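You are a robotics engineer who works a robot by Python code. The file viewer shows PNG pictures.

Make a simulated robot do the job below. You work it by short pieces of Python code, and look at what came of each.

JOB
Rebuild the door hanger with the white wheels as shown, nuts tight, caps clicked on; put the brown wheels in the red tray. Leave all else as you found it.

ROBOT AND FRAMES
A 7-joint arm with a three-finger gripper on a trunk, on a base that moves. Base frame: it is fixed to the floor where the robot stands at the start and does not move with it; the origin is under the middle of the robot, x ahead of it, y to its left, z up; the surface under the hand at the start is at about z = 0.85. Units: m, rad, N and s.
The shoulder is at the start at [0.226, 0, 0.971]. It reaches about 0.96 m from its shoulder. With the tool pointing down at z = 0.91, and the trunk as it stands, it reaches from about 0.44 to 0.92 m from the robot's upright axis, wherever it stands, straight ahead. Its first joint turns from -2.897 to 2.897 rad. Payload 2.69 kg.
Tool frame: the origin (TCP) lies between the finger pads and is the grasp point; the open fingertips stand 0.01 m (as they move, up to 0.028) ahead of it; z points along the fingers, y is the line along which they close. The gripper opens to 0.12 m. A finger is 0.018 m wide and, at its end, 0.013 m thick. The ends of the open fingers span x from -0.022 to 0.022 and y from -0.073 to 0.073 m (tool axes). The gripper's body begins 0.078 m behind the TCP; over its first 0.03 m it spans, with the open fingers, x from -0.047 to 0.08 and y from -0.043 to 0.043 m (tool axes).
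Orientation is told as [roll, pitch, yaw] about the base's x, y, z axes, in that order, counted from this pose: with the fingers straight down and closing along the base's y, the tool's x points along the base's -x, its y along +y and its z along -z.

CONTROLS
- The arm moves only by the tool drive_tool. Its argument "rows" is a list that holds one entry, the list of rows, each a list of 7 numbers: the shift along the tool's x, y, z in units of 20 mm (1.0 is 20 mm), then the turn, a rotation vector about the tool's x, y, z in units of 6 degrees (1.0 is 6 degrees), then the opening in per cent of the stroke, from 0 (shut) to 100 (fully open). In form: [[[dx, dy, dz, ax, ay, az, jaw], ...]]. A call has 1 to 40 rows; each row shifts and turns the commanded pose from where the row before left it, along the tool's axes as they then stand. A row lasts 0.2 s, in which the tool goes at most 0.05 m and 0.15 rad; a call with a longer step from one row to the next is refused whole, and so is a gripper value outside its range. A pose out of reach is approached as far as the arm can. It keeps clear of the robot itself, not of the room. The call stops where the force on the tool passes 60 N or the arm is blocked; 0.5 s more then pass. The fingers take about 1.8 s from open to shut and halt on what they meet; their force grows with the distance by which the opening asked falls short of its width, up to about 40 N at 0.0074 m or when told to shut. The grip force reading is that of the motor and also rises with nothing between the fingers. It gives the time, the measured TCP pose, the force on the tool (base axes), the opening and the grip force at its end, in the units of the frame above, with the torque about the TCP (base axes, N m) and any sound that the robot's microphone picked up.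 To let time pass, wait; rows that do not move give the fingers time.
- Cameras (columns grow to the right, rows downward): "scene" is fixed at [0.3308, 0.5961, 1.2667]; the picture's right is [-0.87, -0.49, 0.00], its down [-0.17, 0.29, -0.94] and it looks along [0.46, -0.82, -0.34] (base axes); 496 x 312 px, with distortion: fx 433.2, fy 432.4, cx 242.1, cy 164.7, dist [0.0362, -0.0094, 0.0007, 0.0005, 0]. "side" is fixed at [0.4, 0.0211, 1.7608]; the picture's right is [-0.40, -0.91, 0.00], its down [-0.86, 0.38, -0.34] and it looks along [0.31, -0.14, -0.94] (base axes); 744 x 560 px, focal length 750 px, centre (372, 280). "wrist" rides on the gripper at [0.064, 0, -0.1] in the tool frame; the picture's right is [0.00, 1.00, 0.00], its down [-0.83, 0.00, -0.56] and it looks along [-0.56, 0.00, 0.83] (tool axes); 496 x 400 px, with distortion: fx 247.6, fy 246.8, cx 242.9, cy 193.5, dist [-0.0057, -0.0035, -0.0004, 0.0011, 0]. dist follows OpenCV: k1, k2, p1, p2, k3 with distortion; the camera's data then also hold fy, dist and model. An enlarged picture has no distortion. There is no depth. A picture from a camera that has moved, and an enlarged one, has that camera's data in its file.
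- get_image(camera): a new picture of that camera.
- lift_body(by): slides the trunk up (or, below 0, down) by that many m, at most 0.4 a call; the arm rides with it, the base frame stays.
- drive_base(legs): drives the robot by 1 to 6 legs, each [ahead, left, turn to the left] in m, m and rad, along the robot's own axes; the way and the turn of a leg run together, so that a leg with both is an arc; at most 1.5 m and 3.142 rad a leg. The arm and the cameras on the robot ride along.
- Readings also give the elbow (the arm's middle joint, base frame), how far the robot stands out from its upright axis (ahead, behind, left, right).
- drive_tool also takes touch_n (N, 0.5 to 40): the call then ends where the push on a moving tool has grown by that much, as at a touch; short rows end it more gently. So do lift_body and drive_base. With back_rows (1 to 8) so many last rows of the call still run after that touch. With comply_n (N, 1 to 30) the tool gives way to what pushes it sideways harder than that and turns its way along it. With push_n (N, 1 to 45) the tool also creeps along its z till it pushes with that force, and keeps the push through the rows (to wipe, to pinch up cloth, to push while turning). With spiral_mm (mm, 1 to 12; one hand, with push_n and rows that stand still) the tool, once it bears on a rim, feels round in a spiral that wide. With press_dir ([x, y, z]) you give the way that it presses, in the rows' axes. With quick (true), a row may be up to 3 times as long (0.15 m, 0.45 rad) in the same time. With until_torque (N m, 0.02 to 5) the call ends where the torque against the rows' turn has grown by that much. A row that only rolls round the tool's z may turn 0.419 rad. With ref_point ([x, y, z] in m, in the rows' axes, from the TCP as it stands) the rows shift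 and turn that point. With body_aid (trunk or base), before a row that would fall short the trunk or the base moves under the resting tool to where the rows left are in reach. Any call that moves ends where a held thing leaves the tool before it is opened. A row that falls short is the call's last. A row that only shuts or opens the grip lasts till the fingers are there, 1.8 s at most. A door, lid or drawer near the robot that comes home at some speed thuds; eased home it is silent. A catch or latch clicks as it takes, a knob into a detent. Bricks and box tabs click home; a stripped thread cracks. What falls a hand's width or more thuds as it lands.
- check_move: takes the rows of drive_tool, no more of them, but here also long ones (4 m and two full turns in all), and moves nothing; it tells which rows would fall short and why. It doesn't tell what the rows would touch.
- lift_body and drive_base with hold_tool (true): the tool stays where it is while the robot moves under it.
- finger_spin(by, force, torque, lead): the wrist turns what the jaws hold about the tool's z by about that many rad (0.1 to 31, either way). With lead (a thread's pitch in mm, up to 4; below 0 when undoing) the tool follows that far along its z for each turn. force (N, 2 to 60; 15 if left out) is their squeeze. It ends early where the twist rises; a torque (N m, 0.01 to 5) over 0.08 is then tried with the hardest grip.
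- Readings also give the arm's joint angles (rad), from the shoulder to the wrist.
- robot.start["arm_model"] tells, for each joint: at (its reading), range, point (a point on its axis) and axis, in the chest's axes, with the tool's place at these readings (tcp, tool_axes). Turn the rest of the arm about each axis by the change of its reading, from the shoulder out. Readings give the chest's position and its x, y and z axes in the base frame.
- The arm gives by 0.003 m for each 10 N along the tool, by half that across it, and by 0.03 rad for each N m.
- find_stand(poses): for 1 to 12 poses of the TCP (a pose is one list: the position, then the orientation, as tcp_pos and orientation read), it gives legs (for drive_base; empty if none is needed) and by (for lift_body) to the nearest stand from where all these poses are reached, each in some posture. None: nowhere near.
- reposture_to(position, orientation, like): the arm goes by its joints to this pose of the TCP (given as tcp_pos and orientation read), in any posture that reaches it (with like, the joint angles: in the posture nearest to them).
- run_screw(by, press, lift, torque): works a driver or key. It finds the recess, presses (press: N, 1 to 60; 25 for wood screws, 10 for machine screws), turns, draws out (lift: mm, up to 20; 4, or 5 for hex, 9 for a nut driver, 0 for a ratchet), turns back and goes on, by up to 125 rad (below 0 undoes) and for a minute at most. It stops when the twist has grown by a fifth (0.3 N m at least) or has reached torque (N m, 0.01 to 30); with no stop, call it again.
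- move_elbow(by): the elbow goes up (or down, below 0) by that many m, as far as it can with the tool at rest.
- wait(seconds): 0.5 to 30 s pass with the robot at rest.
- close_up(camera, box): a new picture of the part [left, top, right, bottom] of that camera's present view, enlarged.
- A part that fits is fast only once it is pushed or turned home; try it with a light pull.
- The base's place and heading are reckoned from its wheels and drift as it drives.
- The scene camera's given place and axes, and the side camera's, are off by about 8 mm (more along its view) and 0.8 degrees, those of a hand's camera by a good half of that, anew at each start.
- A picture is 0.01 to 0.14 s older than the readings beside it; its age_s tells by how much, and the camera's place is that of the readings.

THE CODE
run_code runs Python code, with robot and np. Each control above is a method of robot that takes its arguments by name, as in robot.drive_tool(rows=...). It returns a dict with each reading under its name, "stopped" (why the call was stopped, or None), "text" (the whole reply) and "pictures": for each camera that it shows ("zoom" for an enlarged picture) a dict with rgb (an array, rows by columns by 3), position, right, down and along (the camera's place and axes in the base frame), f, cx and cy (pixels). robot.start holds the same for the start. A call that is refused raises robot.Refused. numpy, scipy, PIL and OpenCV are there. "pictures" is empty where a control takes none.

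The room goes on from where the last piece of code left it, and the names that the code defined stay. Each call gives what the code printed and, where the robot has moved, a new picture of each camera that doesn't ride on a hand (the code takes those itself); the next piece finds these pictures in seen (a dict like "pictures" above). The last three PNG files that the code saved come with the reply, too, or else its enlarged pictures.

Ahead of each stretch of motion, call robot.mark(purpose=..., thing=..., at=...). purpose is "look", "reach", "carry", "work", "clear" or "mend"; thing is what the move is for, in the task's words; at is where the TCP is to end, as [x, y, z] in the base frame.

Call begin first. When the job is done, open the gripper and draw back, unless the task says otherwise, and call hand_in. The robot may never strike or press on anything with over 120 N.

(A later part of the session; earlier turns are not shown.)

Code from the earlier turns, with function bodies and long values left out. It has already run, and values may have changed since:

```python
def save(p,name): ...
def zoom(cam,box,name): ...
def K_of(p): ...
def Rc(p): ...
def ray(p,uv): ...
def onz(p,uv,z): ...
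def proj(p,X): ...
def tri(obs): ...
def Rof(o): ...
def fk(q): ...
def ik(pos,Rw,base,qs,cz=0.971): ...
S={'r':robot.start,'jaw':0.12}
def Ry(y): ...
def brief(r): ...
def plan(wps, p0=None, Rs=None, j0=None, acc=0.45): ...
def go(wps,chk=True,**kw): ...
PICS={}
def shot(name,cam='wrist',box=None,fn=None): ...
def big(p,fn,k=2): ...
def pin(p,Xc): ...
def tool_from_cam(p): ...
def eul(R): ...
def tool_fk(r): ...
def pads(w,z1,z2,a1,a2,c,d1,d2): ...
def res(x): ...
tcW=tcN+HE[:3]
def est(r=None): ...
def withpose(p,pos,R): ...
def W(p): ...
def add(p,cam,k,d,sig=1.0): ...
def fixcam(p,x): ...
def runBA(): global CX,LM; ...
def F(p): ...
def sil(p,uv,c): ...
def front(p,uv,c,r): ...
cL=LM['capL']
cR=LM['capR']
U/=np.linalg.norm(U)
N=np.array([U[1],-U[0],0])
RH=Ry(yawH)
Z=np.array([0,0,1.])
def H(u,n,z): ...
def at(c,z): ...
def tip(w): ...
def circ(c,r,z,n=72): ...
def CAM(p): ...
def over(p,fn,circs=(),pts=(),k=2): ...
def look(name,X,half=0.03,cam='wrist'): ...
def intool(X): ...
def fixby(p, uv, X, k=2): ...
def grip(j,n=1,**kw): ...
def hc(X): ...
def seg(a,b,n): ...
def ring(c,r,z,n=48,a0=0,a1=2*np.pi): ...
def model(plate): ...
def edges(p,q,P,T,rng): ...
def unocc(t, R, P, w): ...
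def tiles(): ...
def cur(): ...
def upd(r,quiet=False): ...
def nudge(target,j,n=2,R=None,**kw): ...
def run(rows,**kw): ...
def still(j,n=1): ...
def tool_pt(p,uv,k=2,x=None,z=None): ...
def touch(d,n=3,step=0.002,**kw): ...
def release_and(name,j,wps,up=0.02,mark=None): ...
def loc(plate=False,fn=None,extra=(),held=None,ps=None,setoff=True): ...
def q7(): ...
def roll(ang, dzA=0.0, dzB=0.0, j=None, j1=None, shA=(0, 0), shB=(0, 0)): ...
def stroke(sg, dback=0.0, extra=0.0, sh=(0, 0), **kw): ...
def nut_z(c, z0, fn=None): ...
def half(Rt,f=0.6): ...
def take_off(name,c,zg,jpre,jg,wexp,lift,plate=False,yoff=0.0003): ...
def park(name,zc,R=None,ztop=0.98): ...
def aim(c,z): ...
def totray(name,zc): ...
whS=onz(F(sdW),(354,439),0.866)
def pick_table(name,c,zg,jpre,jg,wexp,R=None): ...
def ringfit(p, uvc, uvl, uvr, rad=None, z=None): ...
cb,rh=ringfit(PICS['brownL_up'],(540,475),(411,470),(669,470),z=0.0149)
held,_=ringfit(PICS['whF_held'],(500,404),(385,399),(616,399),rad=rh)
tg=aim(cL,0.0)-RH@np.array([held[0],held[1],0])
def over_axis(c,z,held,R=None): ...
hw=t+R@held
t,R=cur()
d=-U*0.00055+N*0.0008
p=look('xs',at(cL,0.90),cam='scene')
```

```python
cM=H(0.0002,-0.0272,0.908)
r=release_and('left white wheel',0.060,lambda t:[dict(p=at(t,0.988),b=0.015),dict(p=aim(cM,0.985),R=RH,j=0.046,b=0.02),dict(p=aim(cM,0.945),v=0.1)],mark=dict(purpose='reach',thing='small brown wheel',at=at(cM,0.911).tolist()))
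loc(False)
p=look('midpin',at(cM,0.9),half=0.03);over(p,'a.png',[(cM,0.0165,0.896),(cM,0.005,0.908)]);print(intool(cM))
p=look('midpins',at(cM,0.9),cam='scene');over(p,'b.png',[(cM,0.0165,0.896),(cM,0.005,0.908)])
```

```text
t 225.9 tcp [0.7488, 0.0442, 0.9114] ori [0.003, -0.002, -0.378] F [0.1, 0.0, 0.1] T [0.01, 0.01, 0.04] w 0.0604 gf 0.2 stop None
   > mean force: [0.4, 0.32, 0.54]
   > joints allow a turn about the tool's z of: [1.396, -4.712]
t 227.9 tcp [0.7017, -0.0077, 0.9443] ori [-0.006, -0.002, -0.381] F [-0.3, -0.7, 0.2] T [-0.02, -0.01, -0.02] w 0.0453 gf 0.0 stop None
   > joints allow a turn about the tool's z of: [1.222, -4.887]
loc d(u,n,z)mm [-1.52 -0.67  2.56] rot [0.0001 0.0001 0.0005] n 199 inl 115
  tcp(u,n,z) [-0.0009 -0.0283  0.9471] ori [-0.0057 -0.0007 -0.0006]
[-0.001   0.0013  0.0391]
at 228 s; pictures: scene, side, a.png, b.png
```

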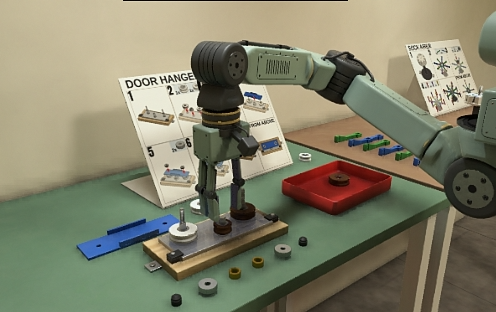

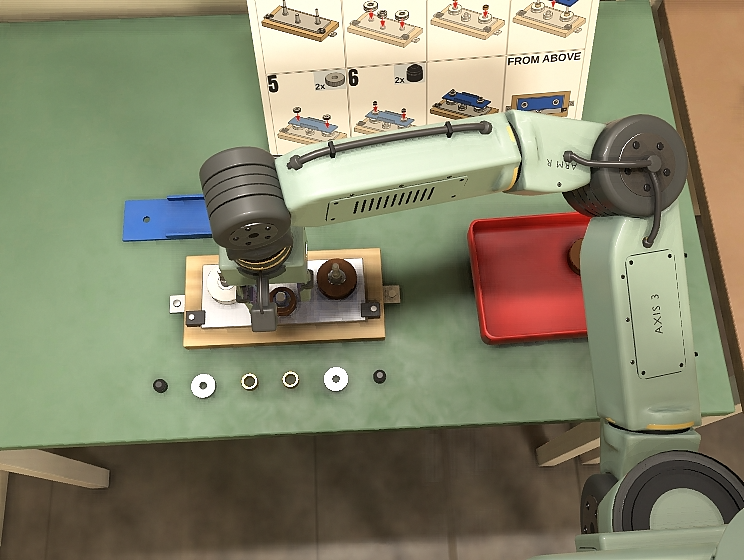

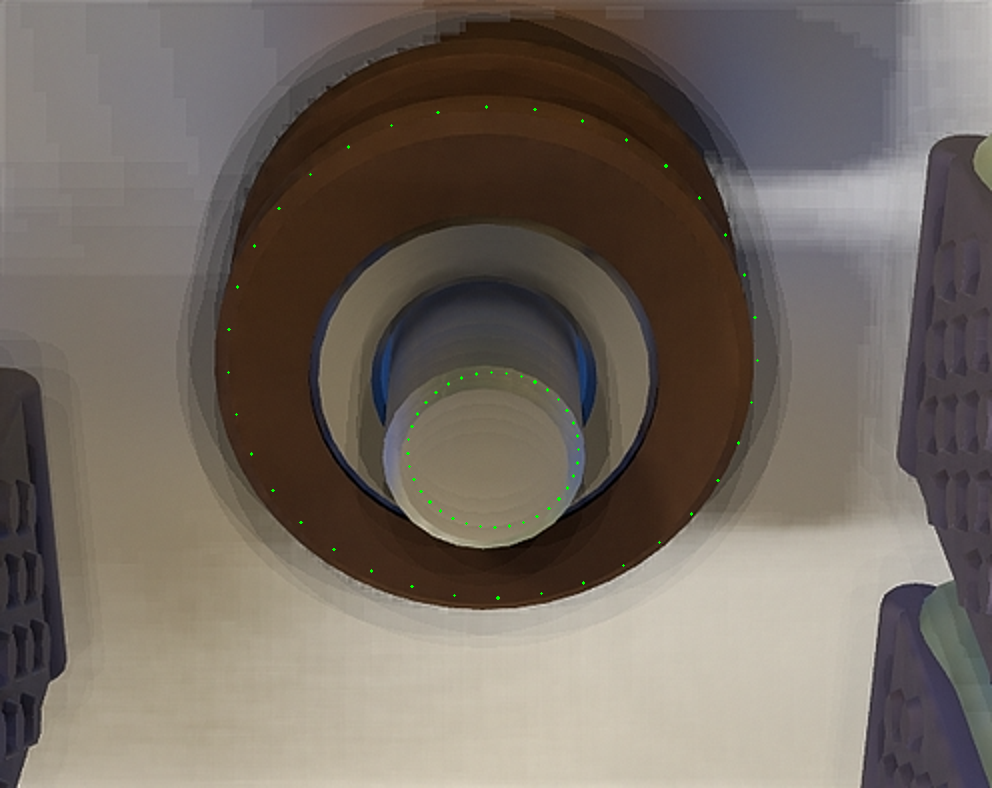

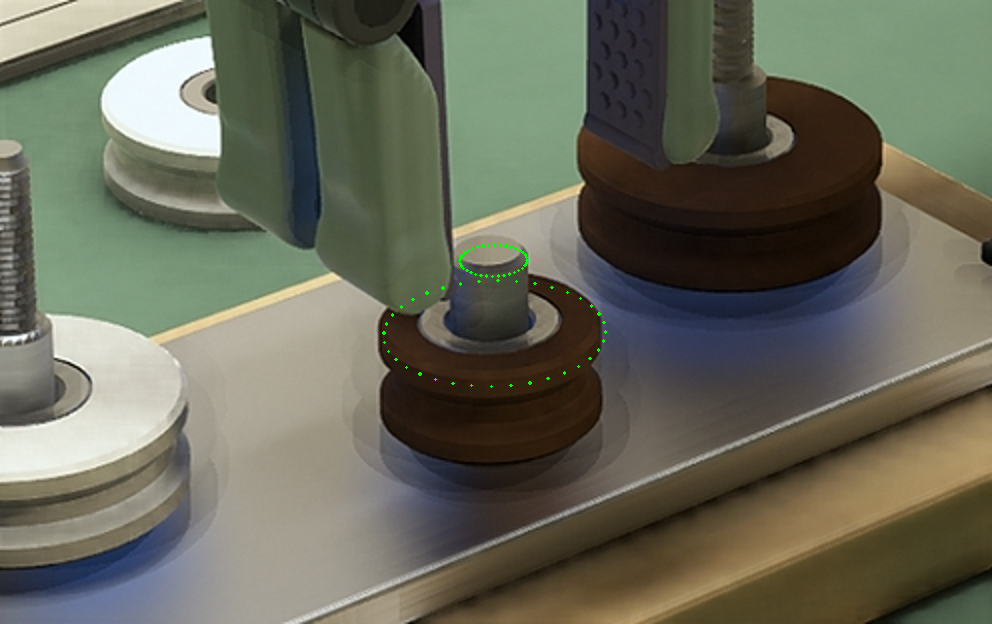

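```python
p=PICS['midpin'];p['tcp']=p['tcp']-Z*0.0015;fixby(p,(483,456),at(cM,0.909))
ok=take_off('small brown wheel',cM,0.9105,0.042,0.027,0.033,0.045,yoff=0.0002)
p=look('brownM_up',at(cM,0.935),half=0.035);over(p,'a.png')
assert ok
totray('brownM',0.885)
p=look('pinS',at(cM,0.895),cam='scene');over(p,'b.png',[(cM,0.005,0.909)])
p=look('pinD',at(cM,0.895),cam='side');over(p,'c.png',[(cM,0.005,0.909)],k=1)
```

```text
off [-0.0001 -0.0009  0.0011] tcp [ 0.7016 -0.0083  0.9456] X in tool [-0.0001  0.0007  0.0366]
t 230.7 tcp [0.7016, -0.0074, 0.9117] ori [0.001, -0.005, -0.379] F [-1.4, 0.2, -0.2] T [-0.03, 0.01, -0.03] w 0.0336 gf 24.5 stop None
   > joints allow a turn about the tool's z of: [1.222, -4.887]
loc d(u,n,z)mm [-0.32 -2.04  3.07] rot [ 0.0002  0.     -0.0005] n 191 inl 105
  tcp(u,n,z) [ 0.0003 -0.03    0.9142] ori [ 0.0008 -0.0052 -0.0003]
in tool [-0.0028 -0.0001  0.0062]
t 232.1 tcp [0.7014, -0.0076, 0.9559] ori [0.001, -0.003, -0.379] F [0.0, -0.3, 0.8] T [-0.01, -0.01, 0.02] w 0.0336 gf 24.4 stop None
   > joints allow a turn about the tool's z of: [1.222, -4.887]
t 235.1 tcp [0.5657, -0.324, 0.8948] ori [-0.003, -0.003, -0.379] F [0.6, -0.2, 0.5] T [0.0, -0.03, 0.03] w 0.0336 gf 24.1 stop None
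   > joints allow a turn about the tool's z of: [1.047, -4.363]
every row is in reach
t 236.8 tcp [0.5667, -0.3231, 0.8859] ori [-0.002, -0.003, -0.38] F [-0.5, 0.6, 1.1] T [0.05, -0.03, 0.02] w 0.0336 gf 23.7 stop stopped in row 6: the force on the tool changed by as much as was asked; the commanded pose now lies on the row's line, as far along as the tool got
   > joints allow a turn about the tool's z of: [1.222, -4.363]
   > stopped in row 6: the force on the tool changed by as much as was asked; the commanded pose now lies on the row's line, as far along as the tool got
at 237 s; pictures: scene, side, a.png, b.png, c.png
```

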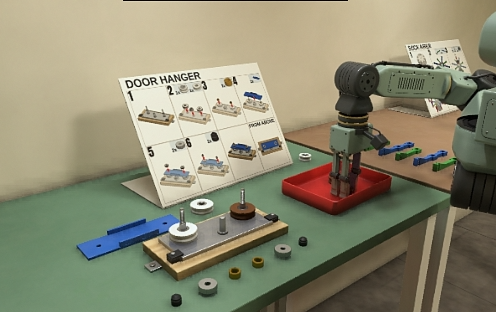

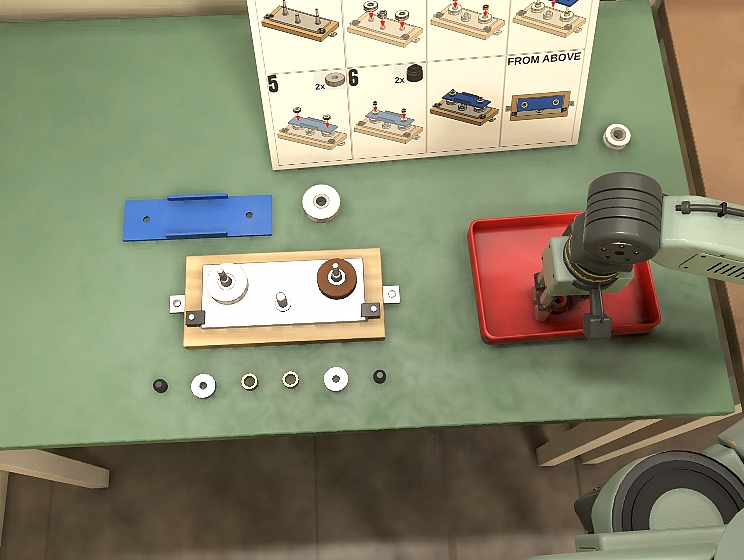

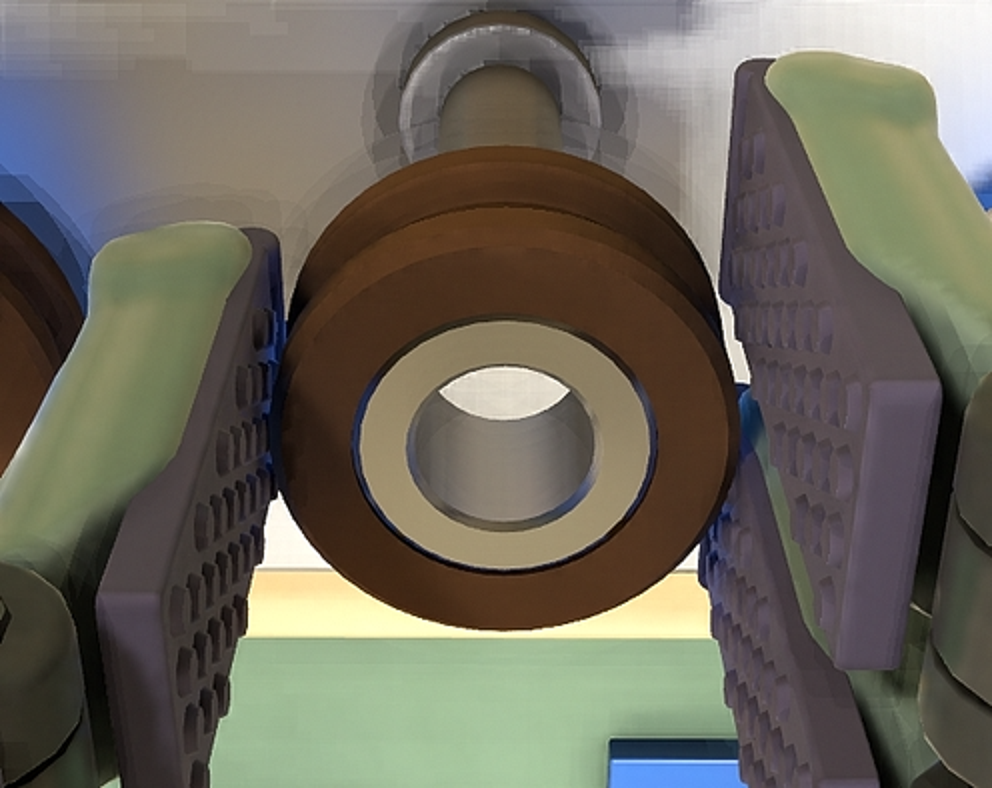

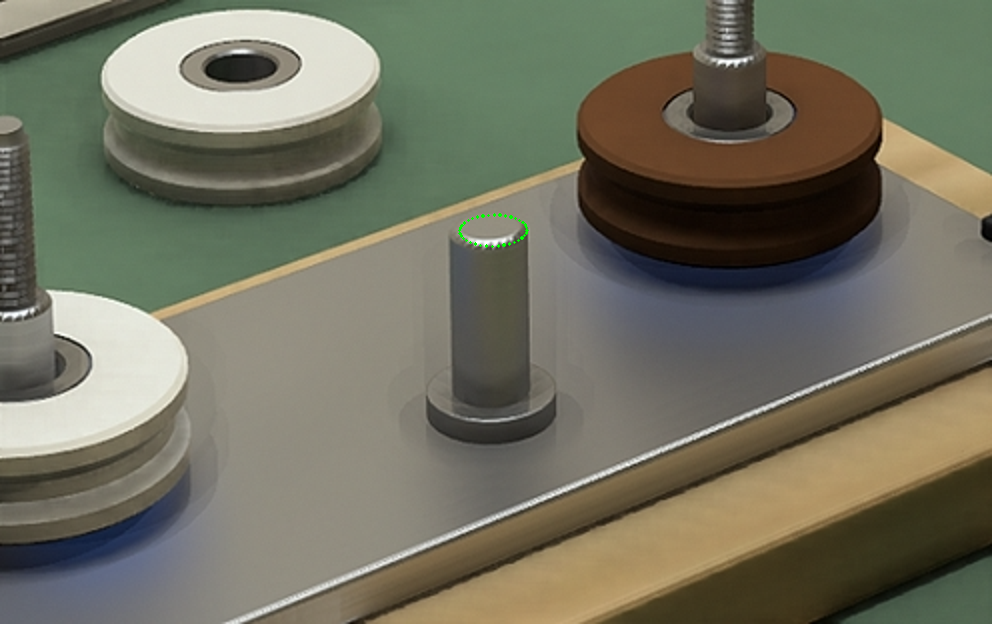

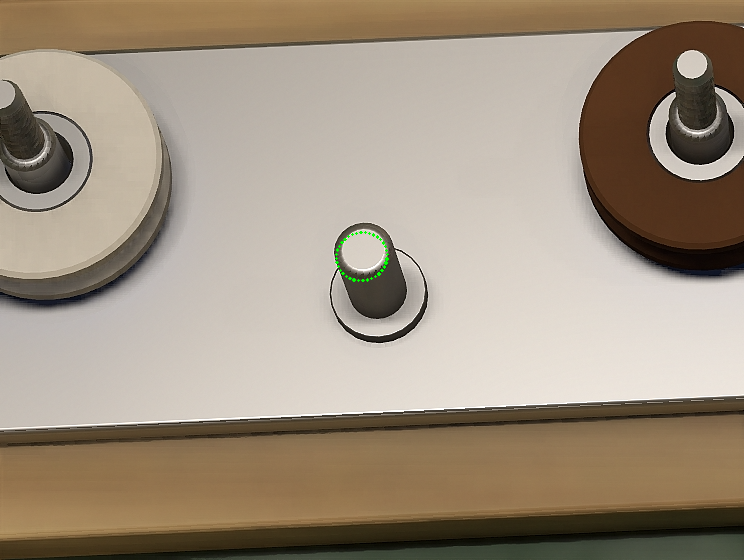

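```python
X,e=tri([(F(PICS['pinS']),(244.5,114.5)),(F(PICS['pinD']),(364,249))]);print(hc(X),e)
Xc,e=tri([(F(PICS['pinS']),(245.7,195.5)),(F(PICS['pinD']),(379,291))]);print('collar',hc(Xc),e)
print('studR',hc(onz(F(PICS['pinD']),(693,65),0.9367)))
cM=X.copy()
whS2=whS+np.array([-0.0005,-0.005,0])
r=release_and('brownM',0.043,lambda t:[dict(p=at(t,0.945),b=0.025),dict(p=at(whS2,0.945),R=RH,j=0.05,b=0.02),dict(p=at(whS2,0.915),v=0.08)],mark=dict(purpose='reach',thing='small white wheel',at=at(whS2,0.88).tolist()))
print(S['chk'])
p=look('x',at(whS2,0.866),half=0.035);over(p,'a.png',[(whS2,0.0168,0.865),(whS2,rh,0.866)]);print(intool(whS2))
```

```text
[-0.0002 -0.0255  0.9085] [0.0, 0.0]
collar [-0.0002 -0.0254  0.8811] [0.0, 0.0]
studR [-0.067  -0.0004  0.9367]
t 237.4 tcp [0.5667, -0.3232, 0.8858] ori [-0.002, -0.003, -0.38] F [0.8, 0.4, 0.0] T [-0.01, -0.01, 0.01] w 0.0424 gf 0.1 stop None
   > mean force: [-0.06, 0.27, 0.23]
   > joints allow a turn about the tool's z of: [1.222, -4.363]
t 240.4 tcp [0.7435, -0.5165, 0.9163] ori [0.0, 0.005, -0.383] F [-0.1, 0.3, 0.7] T [0.02, 0.04, 0.02] w 0.0494 gf 0.1 stop None
   > joints allow a turn about the tool's z of: [2.443, -3.665]
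every row is in reach
[-0.0008 -0.0015  0.0501]
at 240 s; pictures: scene, side, a.png
```

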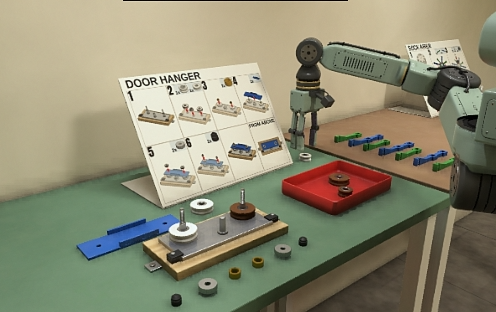

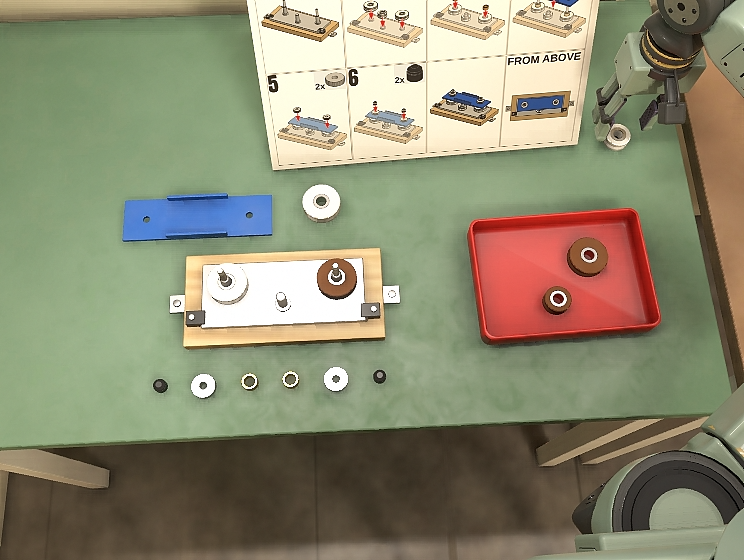

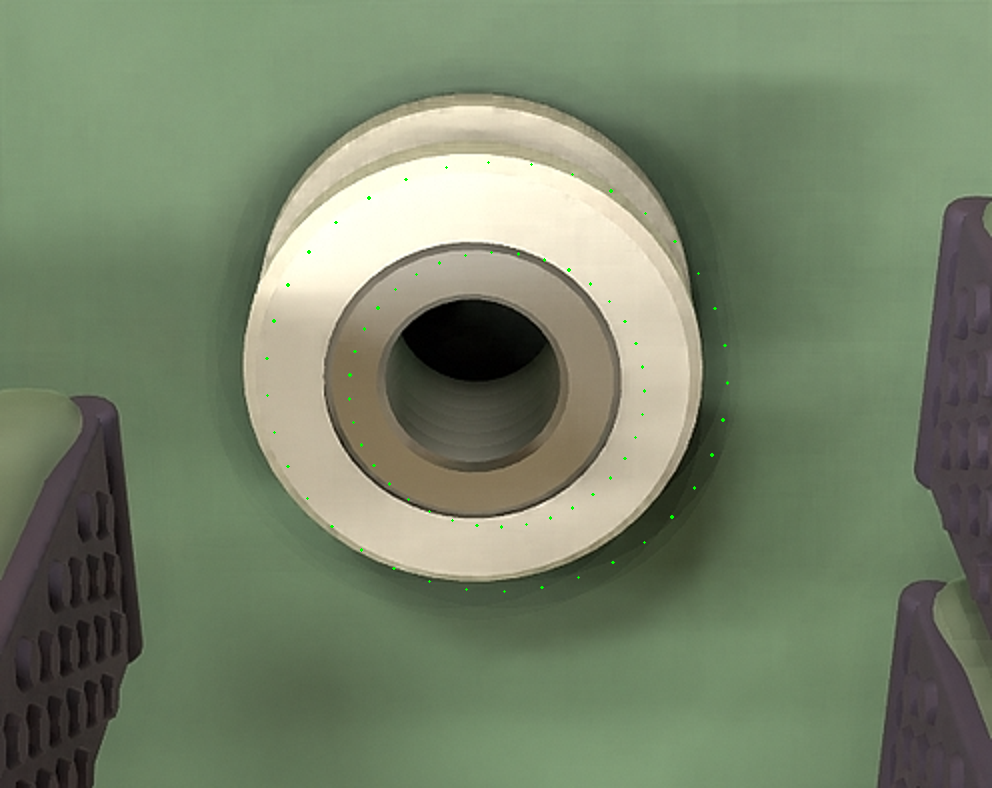

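```python
c=onz(W(PICS['x']),(236.5,192),0.866);print(c,intool(c))
ok=pick_table('small white wheel',c,0.881,0.042,0.0265,0.0335);print(ok)
p=look('whS_held',at(c,0.866),half=0.035);over(p,'a.png',[(c,rh,0.866)])
assert ok
robot.mark(purpose='carry',thing='small white wheel onto the middle pin',at=at(cM,0.913).tolist())
t,R=cur();tg=at(cM,0)+U*0.0003-N*0.001
r=go([dict(p=t+Z*0.06,b=0.03,v=0.15),dict(p=H(-0.44,0.06,0.97),R=RH,b=0.07),dict(p=H(-0.12,-0.025,0.995),b=0.05),dict(p=at(tg,0.99),b=0.02),dict(p=at(tg,0.949),v=0.08)])
print(S['chk'])
p=look('x',at(cM,0.922),half=0.035);over(p,'b.png',[(cM,0.0095,0.8811),(cM,0.0058,0.8811)])
p=look('xs',at(cM,0.912),cam='scene');over(p,'c.png')
```

```text
[ 0.7424 -0.519   0.866 ] [ 0.0001 -0.0033  0.0501]
t 242.6 tcp [0.7423, -0.5218, 0.8814] ori [0.0, 0.005, -0.383] F [-0.6, -0.2, 0.0] T [0.03, 0.02, -0.02] w 0.0332 gf 30.9 stop None
   > joints allow a turn about the tool's z of: [2.443, -3.665]
True
t 247.0 tcp [0.7013, -0.0077, 0.9476] ori [0.002, -0.005, -0.381] F [-0.2, 0.6, -0.6] T [0.04, 0.01, 0.0] w 0.0332 gf 30.3 stop None
   > joints allow a turn about the tool's z of: [1.222, -4.887]
every row is in reach
at 247 s; pictures: scene, side, a.png, b.png, c.png
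```

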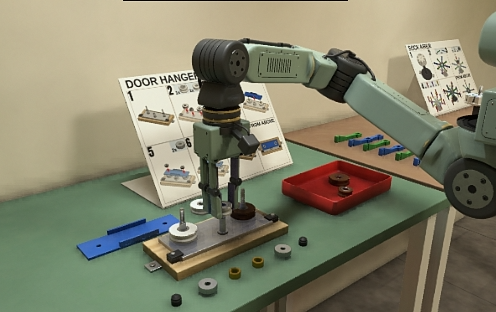

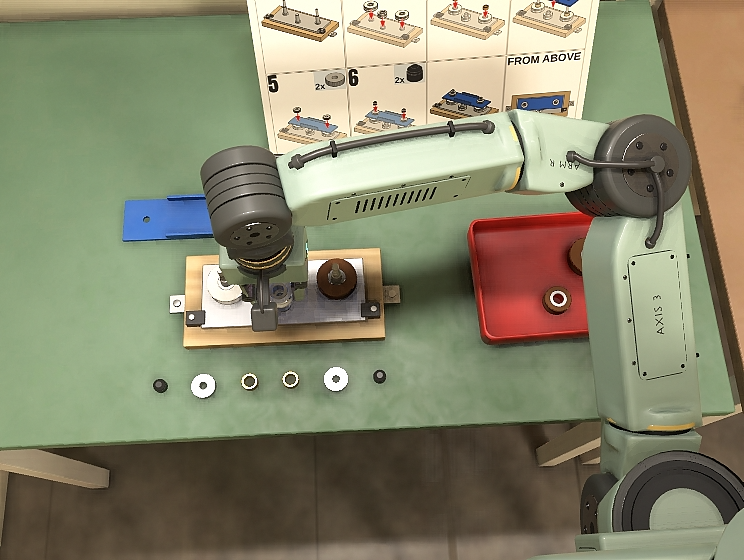

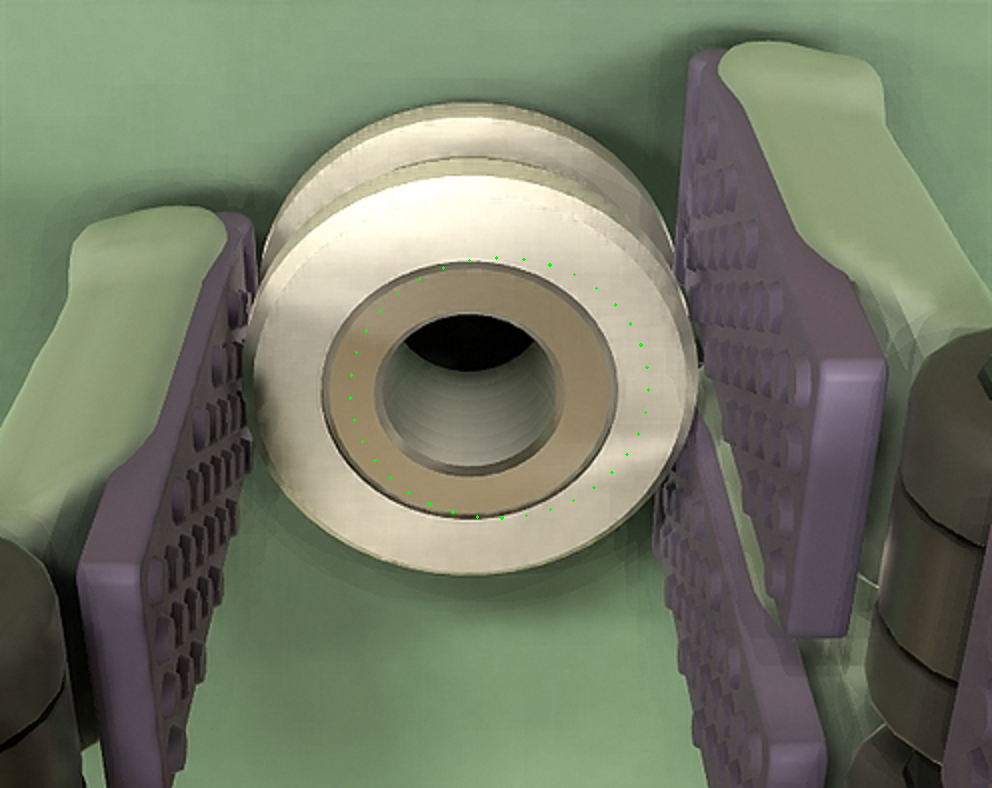

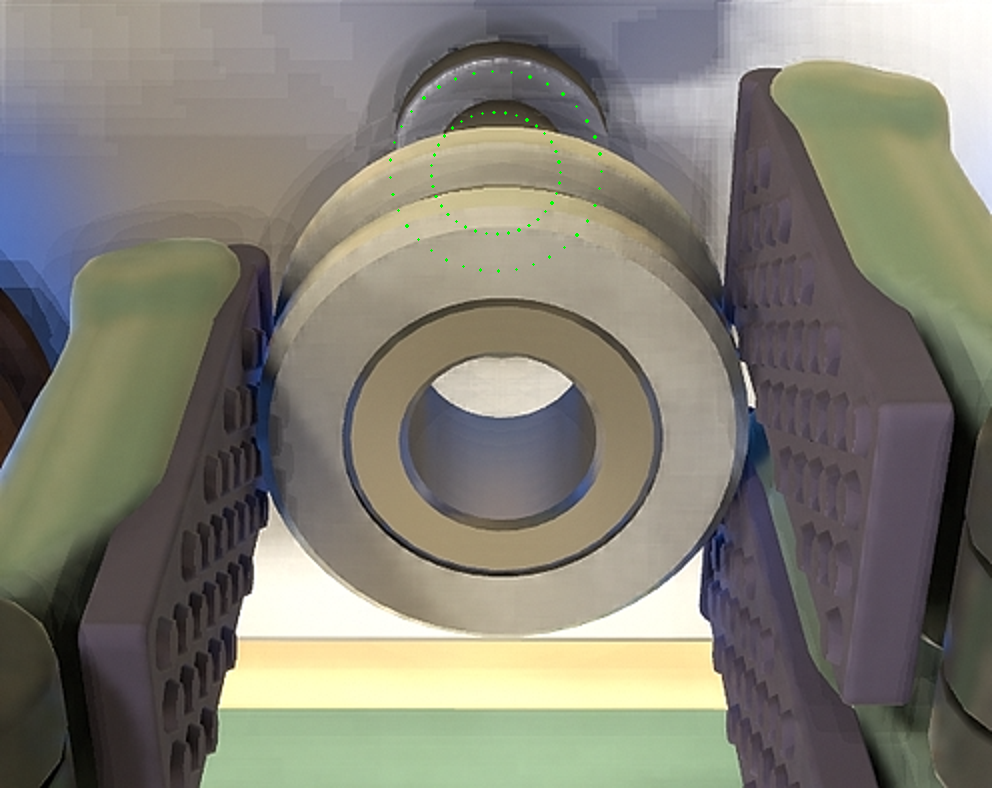

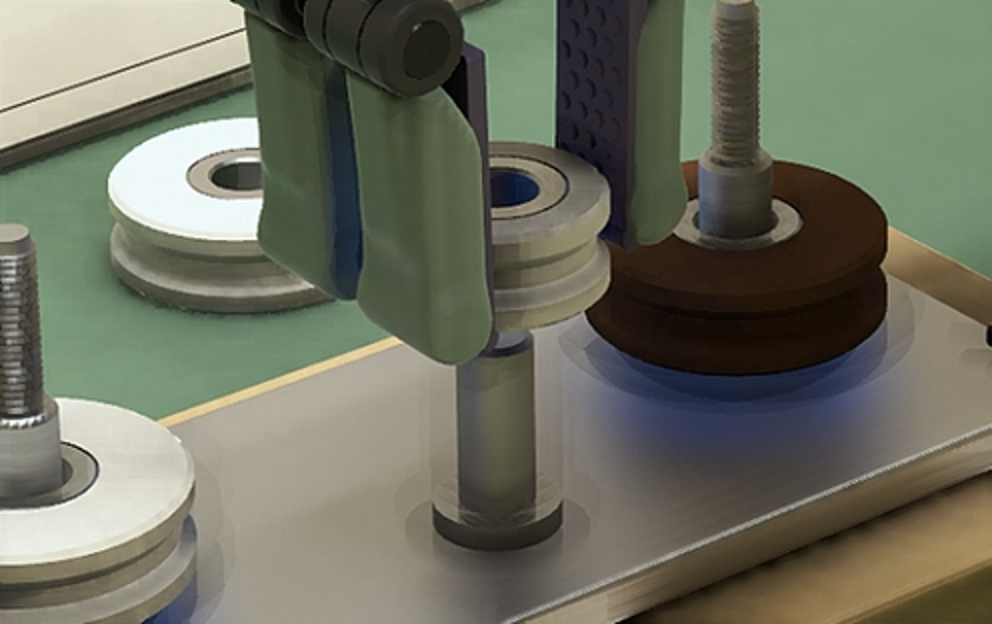

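```python
p=PICS['x'];held,_=ringfit(p,(501,442),(344,437),(662,437),rad=rh);print(held)
uv=proj(W(p),at(cM,0.8811))[0]*2+np.array([6,-13])
fixby(p,uv,at(cM,0.8811));t,R=cur();hb=t+R@np.array([held[0],held[1],0.032])
print('bore-axis (u,n) mm',(hc(hb)-hc(cM))[:2]*1000)
q=F(PICS['xs']);print('scene: wheel right edge',sil(q,(305,102),hb),'pin',sil(q,(228,200),cM),sil(q,(267,200),cM))
hw=t+R@held;over(PICS['xs'],'a.png',[(hw,rh,hw[2]),(hw,0.0168,hw[2]-0.015),(cM,0.0095,0.8811)])
_model=model
def model(plate):
    P,T=_model(plate)
    if hc(est()[0]+est()[1]@tcW)[1]<-0.072: P[:50,0]+=5
    return P,T
loc(False,held=(0.019,0.025),extra=[ring(cM,0.0095,0.8811)],setoff=False);print(hc(cur()[0]))
```

```text
[0.     0.0003 0.0164]
off [ 0.0009 -0.001   0.    ] tcp [ 0.7025 -0.0093  0.9484] X in tool [-0.0002  0.0006  0.0673]
bore-axis (u,n) mm [-0.3498 -0.4068]
scene: wheel right edge (0.0168, 0.9301) pin (-0.006, 0.898) (0.0057, 0.8977)
loc d(u,n,z)mm [-0.65  0.46  1.72] rot [-0.0005 -0.0003  0.0006] n 179 inl 149
  tcp(u,n,z) [-0.0009 -0.0269  0.9501] ori [ 0.0013 -0.0053 -0.0007]
[-0.0008 -0.0261  0.9484]
at 247 s; pictures: a.png
```

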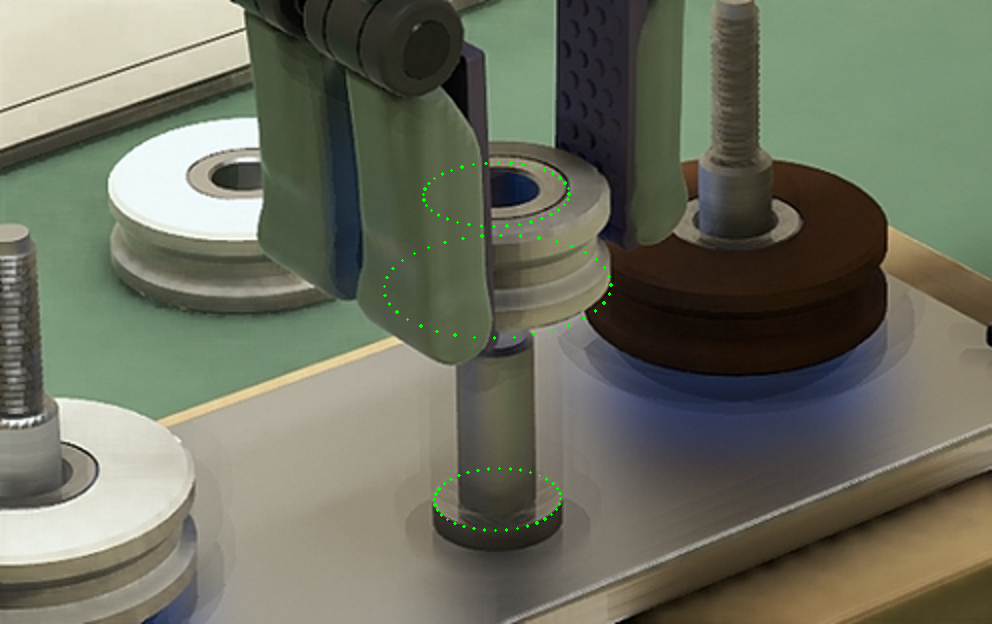

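```python
t,R=cur();d=U*0.0003+N*0.0007
r=go([dict(p=t+d-Z*0.005,v=0.02),dict(p=t+d-Z*0.014,v=0.012),dict(p=t+d-Z*0.031,v=0.025),dict(p=t+d-Z*0.041,v=0.012)],touch_n=7)
p=look('xs',at(cM,0.90),cam='scene');over(p,'b.png',[(cM,0.0168,0.896),(cM,0.005,0.9085)])
p=look('x',at(cM,0.9),half=0.03);over(p,'a.png')
```

```text
t 250.1 tcp [0.7019, -0.0088, 0.9114] ori [0.004, -0.003, -0.381] F [0.2, 0.0, 0.6] T [0.01, -0.01, 0.02] w 0.0332 gf 30.6 stop stopped in row 13: the force on the tool changed by as much as was asked; the commanded pose now lies on the row's line, as far along as the tool got
   > joints allow a turn about the tool's z of: [1.222, -4.887]
   > stopped in row 13: the force on the tool changed by as much as was asked; the commanded pose now lies on the row's line, as far along as the tool got
at 250 s; pictures: scene, side, b.png, a.png
```

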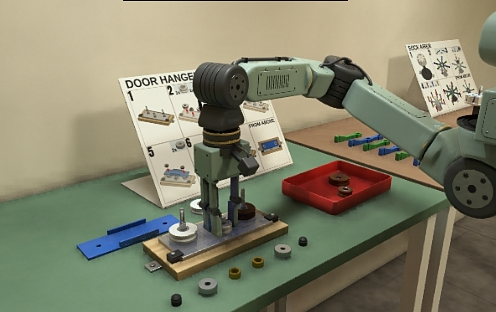

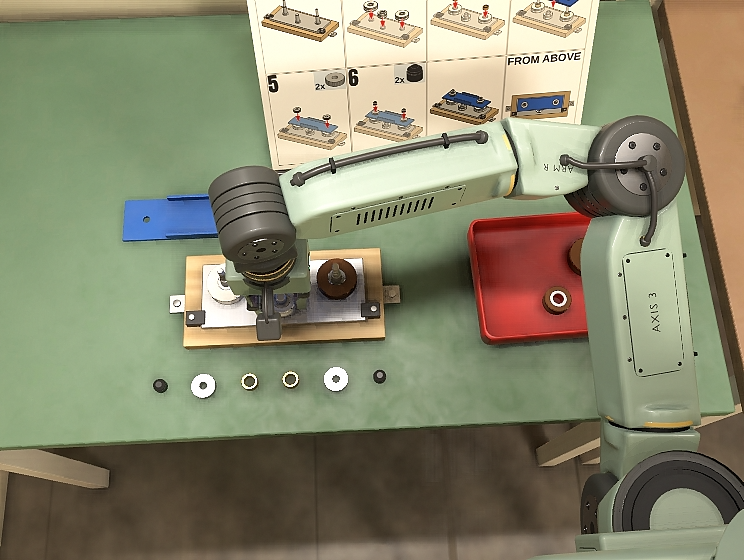

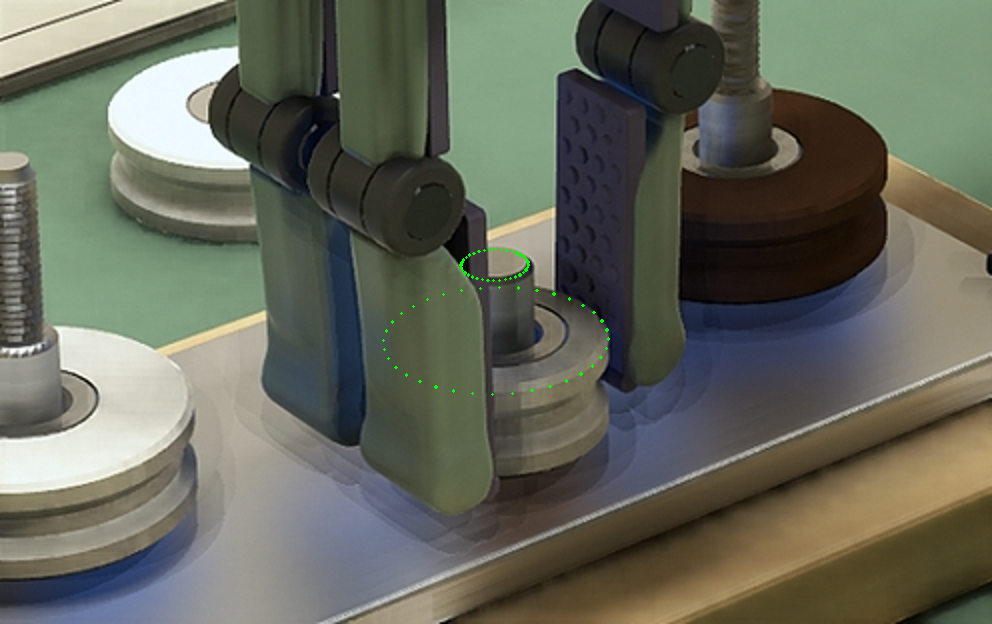

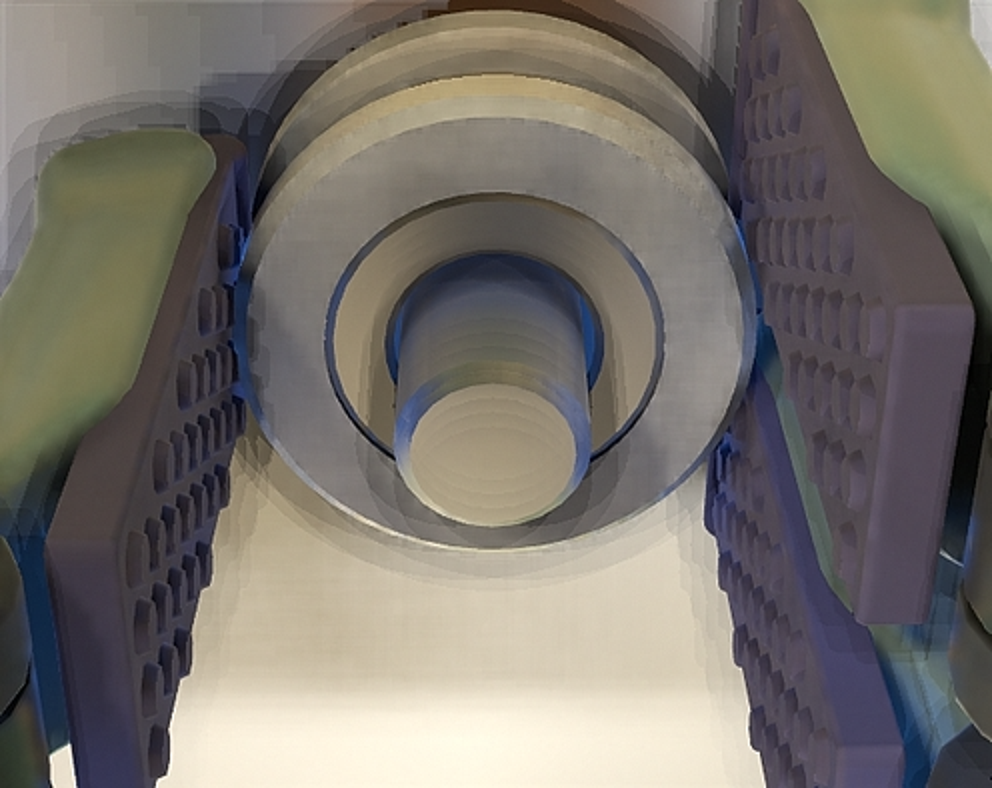

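```python
r=release_and('small white wheel',0.043,lambda t:[dict(p=at(t,0.988),b=0.015),dict(p=aim(cR,0.985),R=RH,j=0.062,b=0.015),dict(p=aim(cR,0.955),v=0.1)],mark=dict(purpose='reach',thing='right brown wheel',at=at(cR,0.911).tolist()))
loc(False)
p=look('x',at(cR,0.9),half=0.045);over(p,'a.png',[(cR,0.0245,0.897),(cR,0.003,0.9367),(cR,0.006,0.9085)]);print(intool(cR))
```

```text
t 250.9 tcp [0.7015, -0.0084, 0.9113] ori [0.004, -0.003, -0.381] F [0.0, 1.0, -0.2] T [0.02, 0.0, -0.02] w 0.0433 gf 0.0 stop None
   > mean force: [0.43, -0.03, -0.39]
   > joints allow a turn about the tool's z of: [1.222, -4.887]
t 252.7 tcp [0.7008, -0.0782, 0.9543] ori [-0.002, 0.001, -0.378] F [-0.7, 0.6, -0.2] T [0.03, 0.01, 0.01] w 0.0622 gf 0.1 stop None
   > joints allow a turn about the tool's z of: [1.396, -4.712]
loc d(u,n,z)mm [0.23 1.26 1.37] rot [ 0.0004 -0.0003  0.    ] n 180 inl 143
  tcp(u,n,z) [-0.0654 -0.001   0.9553] ori [-0.0011  0.0012  0.001 ]
[-0.0011 -0.0015  0.0135]
at 253 s; pictures: scene, side, a.png
```

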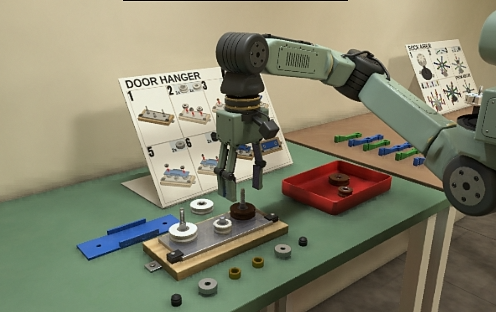

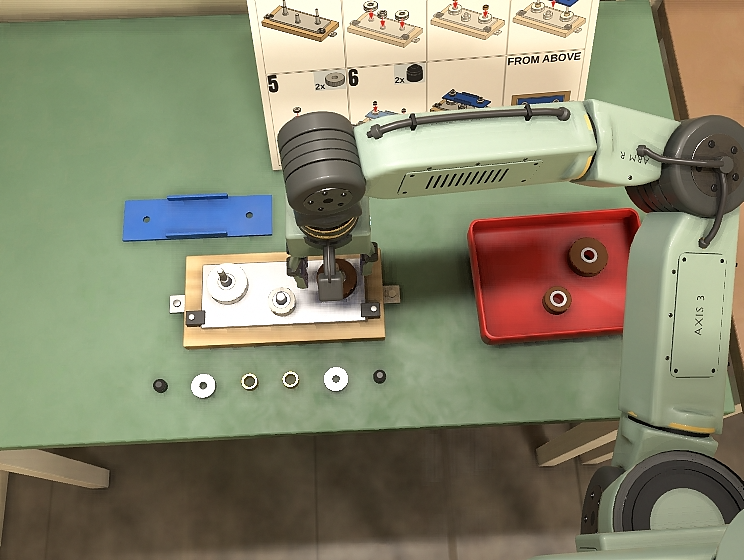

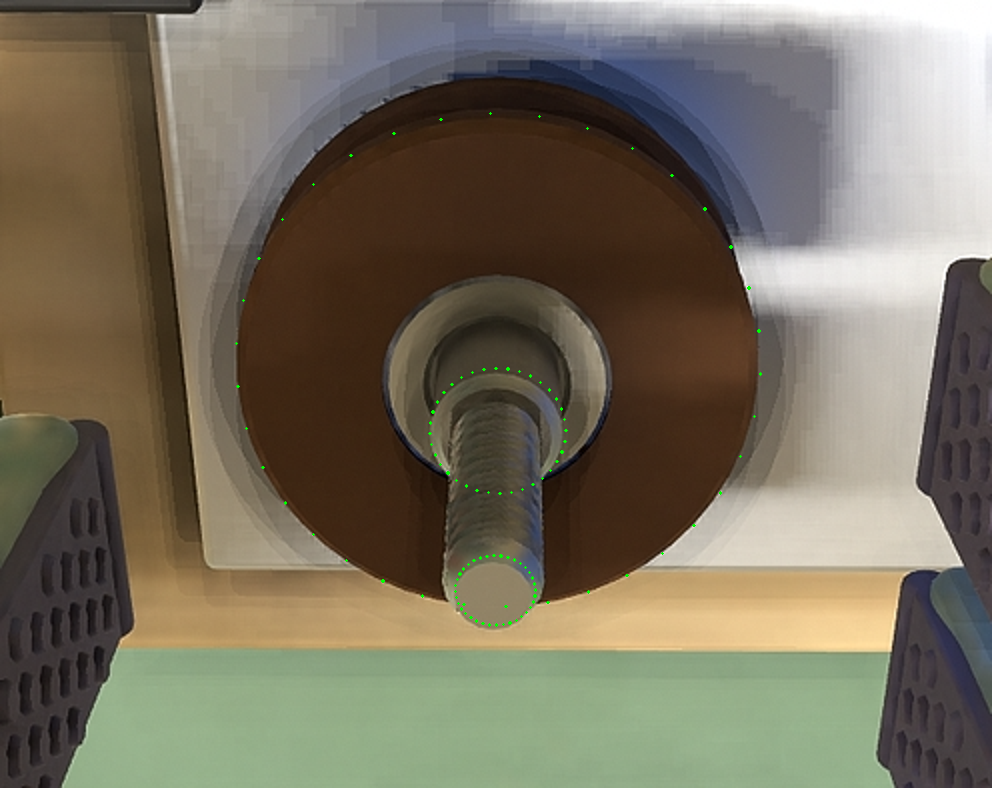

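```python
ok=take_off('right brown wheel',cR,0.911,0.057,0.043,0.049,0.066,yoff=0.0002)
assert ok
totray('brownR',0.885)
whN2=aim(LM['whN'],0.866)
r=release_and('brownR',0.059,lambda t:[dict(p=at(t,0.95),b=0.03),dict(p=H(-0.16,0.112,0.955),R=RH,j=0.065,b=0.04),dict(p=at(whN2,0.95),b=0.02),dict(p=at(whN2,0.918),v=0.08)],mark=dict(purpose='reach',thing='near white wheel',at=at(whN2,0.881).tolist()))
p=look('x',at(whN2,0.866),half=0.045);over(p,'a.png',[(whN2,0.0245,0.865),(whN2,rh,0.866)]);print(intool(whN2))
```

```text
t 255.0 tcp [0.7013, -0.0805, 0.9123] ori [-0.002, 0.001, -0.378] F [-0.5, 0.2, -0.4] T [-0.01, 0.02, -0.01] w 0.0493 gf 23.6 stop None
   > joints allow a turn about the tool's z of: [1.396, -4.712]
loc d(u,n,z)mm [0.32 0.76 1.4 ] rot [ 0.0001 -0.0002 -0.0004] n 107 inl 95
  tcp(u,n,z) [-0.0677  0.0002  0.9129] ori [-0.0021  0.0005  0.0002]
in tool [ 0.0002  0.0007 -0.0288]
t 256.7 tcp [0.7004, -0.08, 0.9748] ori [-0.002, 0.001, -0.378] F [0.5, -0.6, -0.1] T [0.04, 0.02, -0.01] w 0.0493 gf 23.9 stop None
   > joints allow a turn about the tool's z of: [1.396, -4.712]
t 259.4 tcp [0.6401, -0.3123, 0.893] ori [-0.002, 0.001, -0.378] F [-0.4, 0.0, -0.6] T [-0.04, 0.03, 0.01] w 0.0493 gf 23.4 stop None
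   > joints allow a turn about the tool's z of: [1.745, -4.363]
every row is in reach
t 261.1 tcp [0.6389, -0.3121, 0.8865] ori [-0.002, 0.001, -0.378] F [0.9, 0.7, 0.5] T [0.0, -0.01, 0.04] w 0.0493 gf 23.3 stop stopped in row 6: the force on the tool changed by as much as was asked; the commanded pose now lies on the row's line, as far along as the tool got
   > joints allow a turn about the tool's z of: [1.745, -4.363]
   > stopped in row 6: the force on the tool changed by as much as was asked; the commanded pose now lies on the row's line, as far along as the tool got
t 261.6 tcp [0.6389, -0.3121, 0.8865] ori [-0.002, 0.001, -0.378] F [-1.0, 0.5, -0.3] T [-0.02, 0.0, 0.01] w 0.0591 gf 0.2 stop None
   > mean force: [-0.32, -0.09, 0.12]
   > joints allow a turn about the tool's z of: [1.745, -4.363]
t 264.4 tcp [0.8168, -0.1055, 0.9177] ori [0.002, 0.0, -0.378] F [0.2, 0.1, -0.8] T [-0.01, -0.02, -0.03] w 0.0656 gf 0.1 stop None
   > joints allow a turn about the tool's z of: [1.571, -4.363]
[-0.0009 -0.0023  0.0515]
at 264 s; pictures: scene, side, a.png
```

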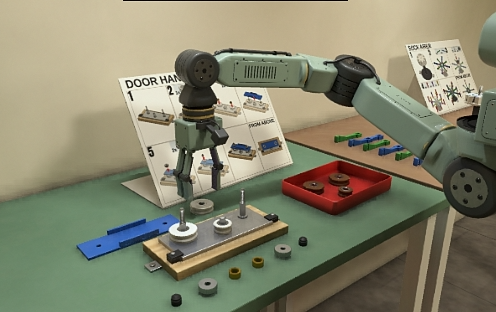

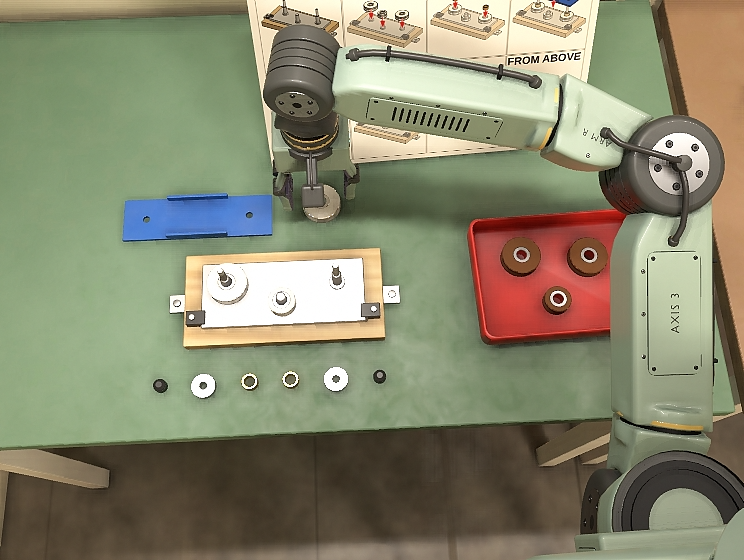

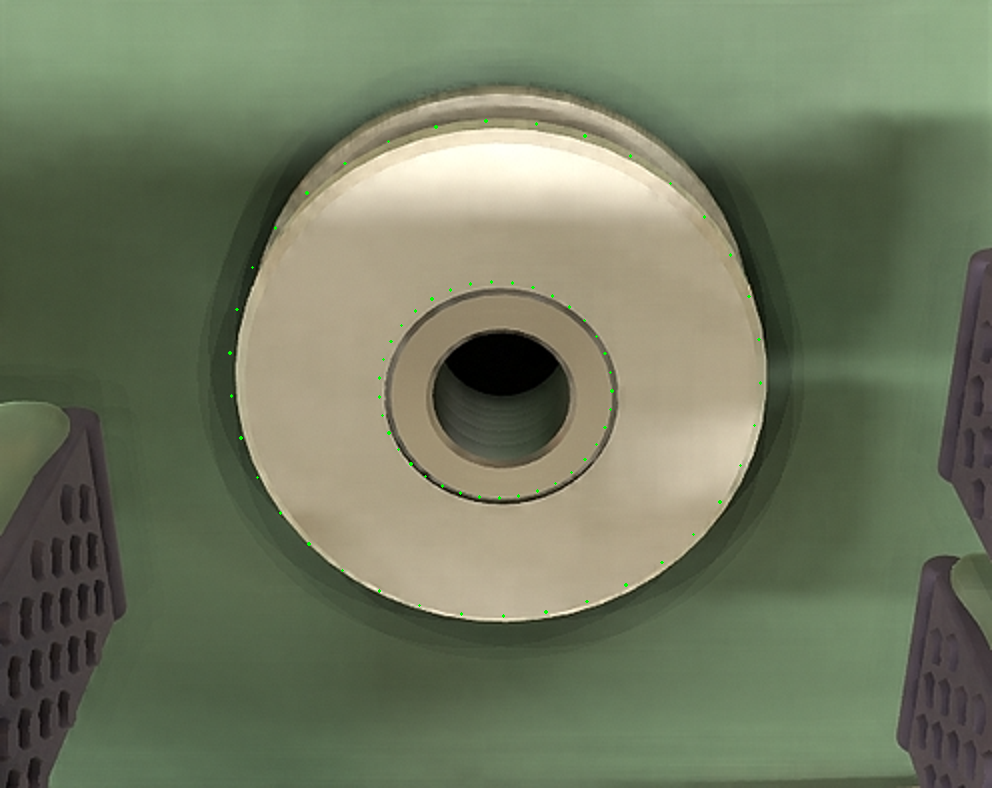

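```python
c=onz(W(PICS['x']),(250.7,199.5),0.866);print(c,intool(c))
ok=pick_table('near white wheel',c,0.8805,0.058,0.042,0.049);print(ok)
assert ok
robot.mark(purpose='carry',thing='white wheel onto the right axle',at=at(cR,0.913).tolist())
t,R=cur()
r=go([dict(p=at(t,0.997),b=0.05),dict(p=aim(cR,1.0),R=half(RH),b=0.02),dict(p=aim(cR,0.976),v=0.08)])
loc(False,held=(0.027,0.025))
print('stud in tool',intool(at(cR,0.9367)))
p=look('x',at(cR,0.955),half=0.045);t,R=cur();held=np.array([0,0.0003,0.016]);hw=t+R@held;over(p,'a.png',[(hw,rh,hw[2]),(cR,0.0095,0.8811)])
p=look('xs',at(cR,0.935),cam='scene');over(p,'b.png',[(hw,0.0245,hw[2]-0.001),(hw,0.0245,hw[2]-0.015),(hw,rh,hw[2])])
```

```text
[ 0.8174 -0.1072  0.866 ] [-0.0014 -0.0018  0.0515]
t 266.7 tcp [0.8181, -0.1091, 0.8818] ori [0.004, 0.001, -0.378] F [0.0, -0.4, -0.3] T [0.01, -0.02, 0.0] w 0.0492 gf 34.9 stop None
   > joints allow a turn about the tool's z of: [1.571, -4.363]
True
t 269.0 tcp [0.7002, -0.0795, 0.9747] ori [-0.003, -0.002, -0.379] F [-0.5, 0.0, -0.5] T [-0.03, -0.01, 0.01] w 0.0492 gf 34.3 stop None
   > joints allow a turn about the tool's z of: [1.396, -4.712]
loc d(u,n,z)mm [0.65 0.69 1.57] rot [0.0002 0.0001 0.0006] n 164 inl 111
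  tcp(u,n,z) [-0.0661 -0.0011  0.9767] ori [-0.0015 -0.0016  0.0006]
stud in tool [-0.001  -0.0008  0.04  ]
at 269 s; pictures: scene, side, a.png, b.png
```

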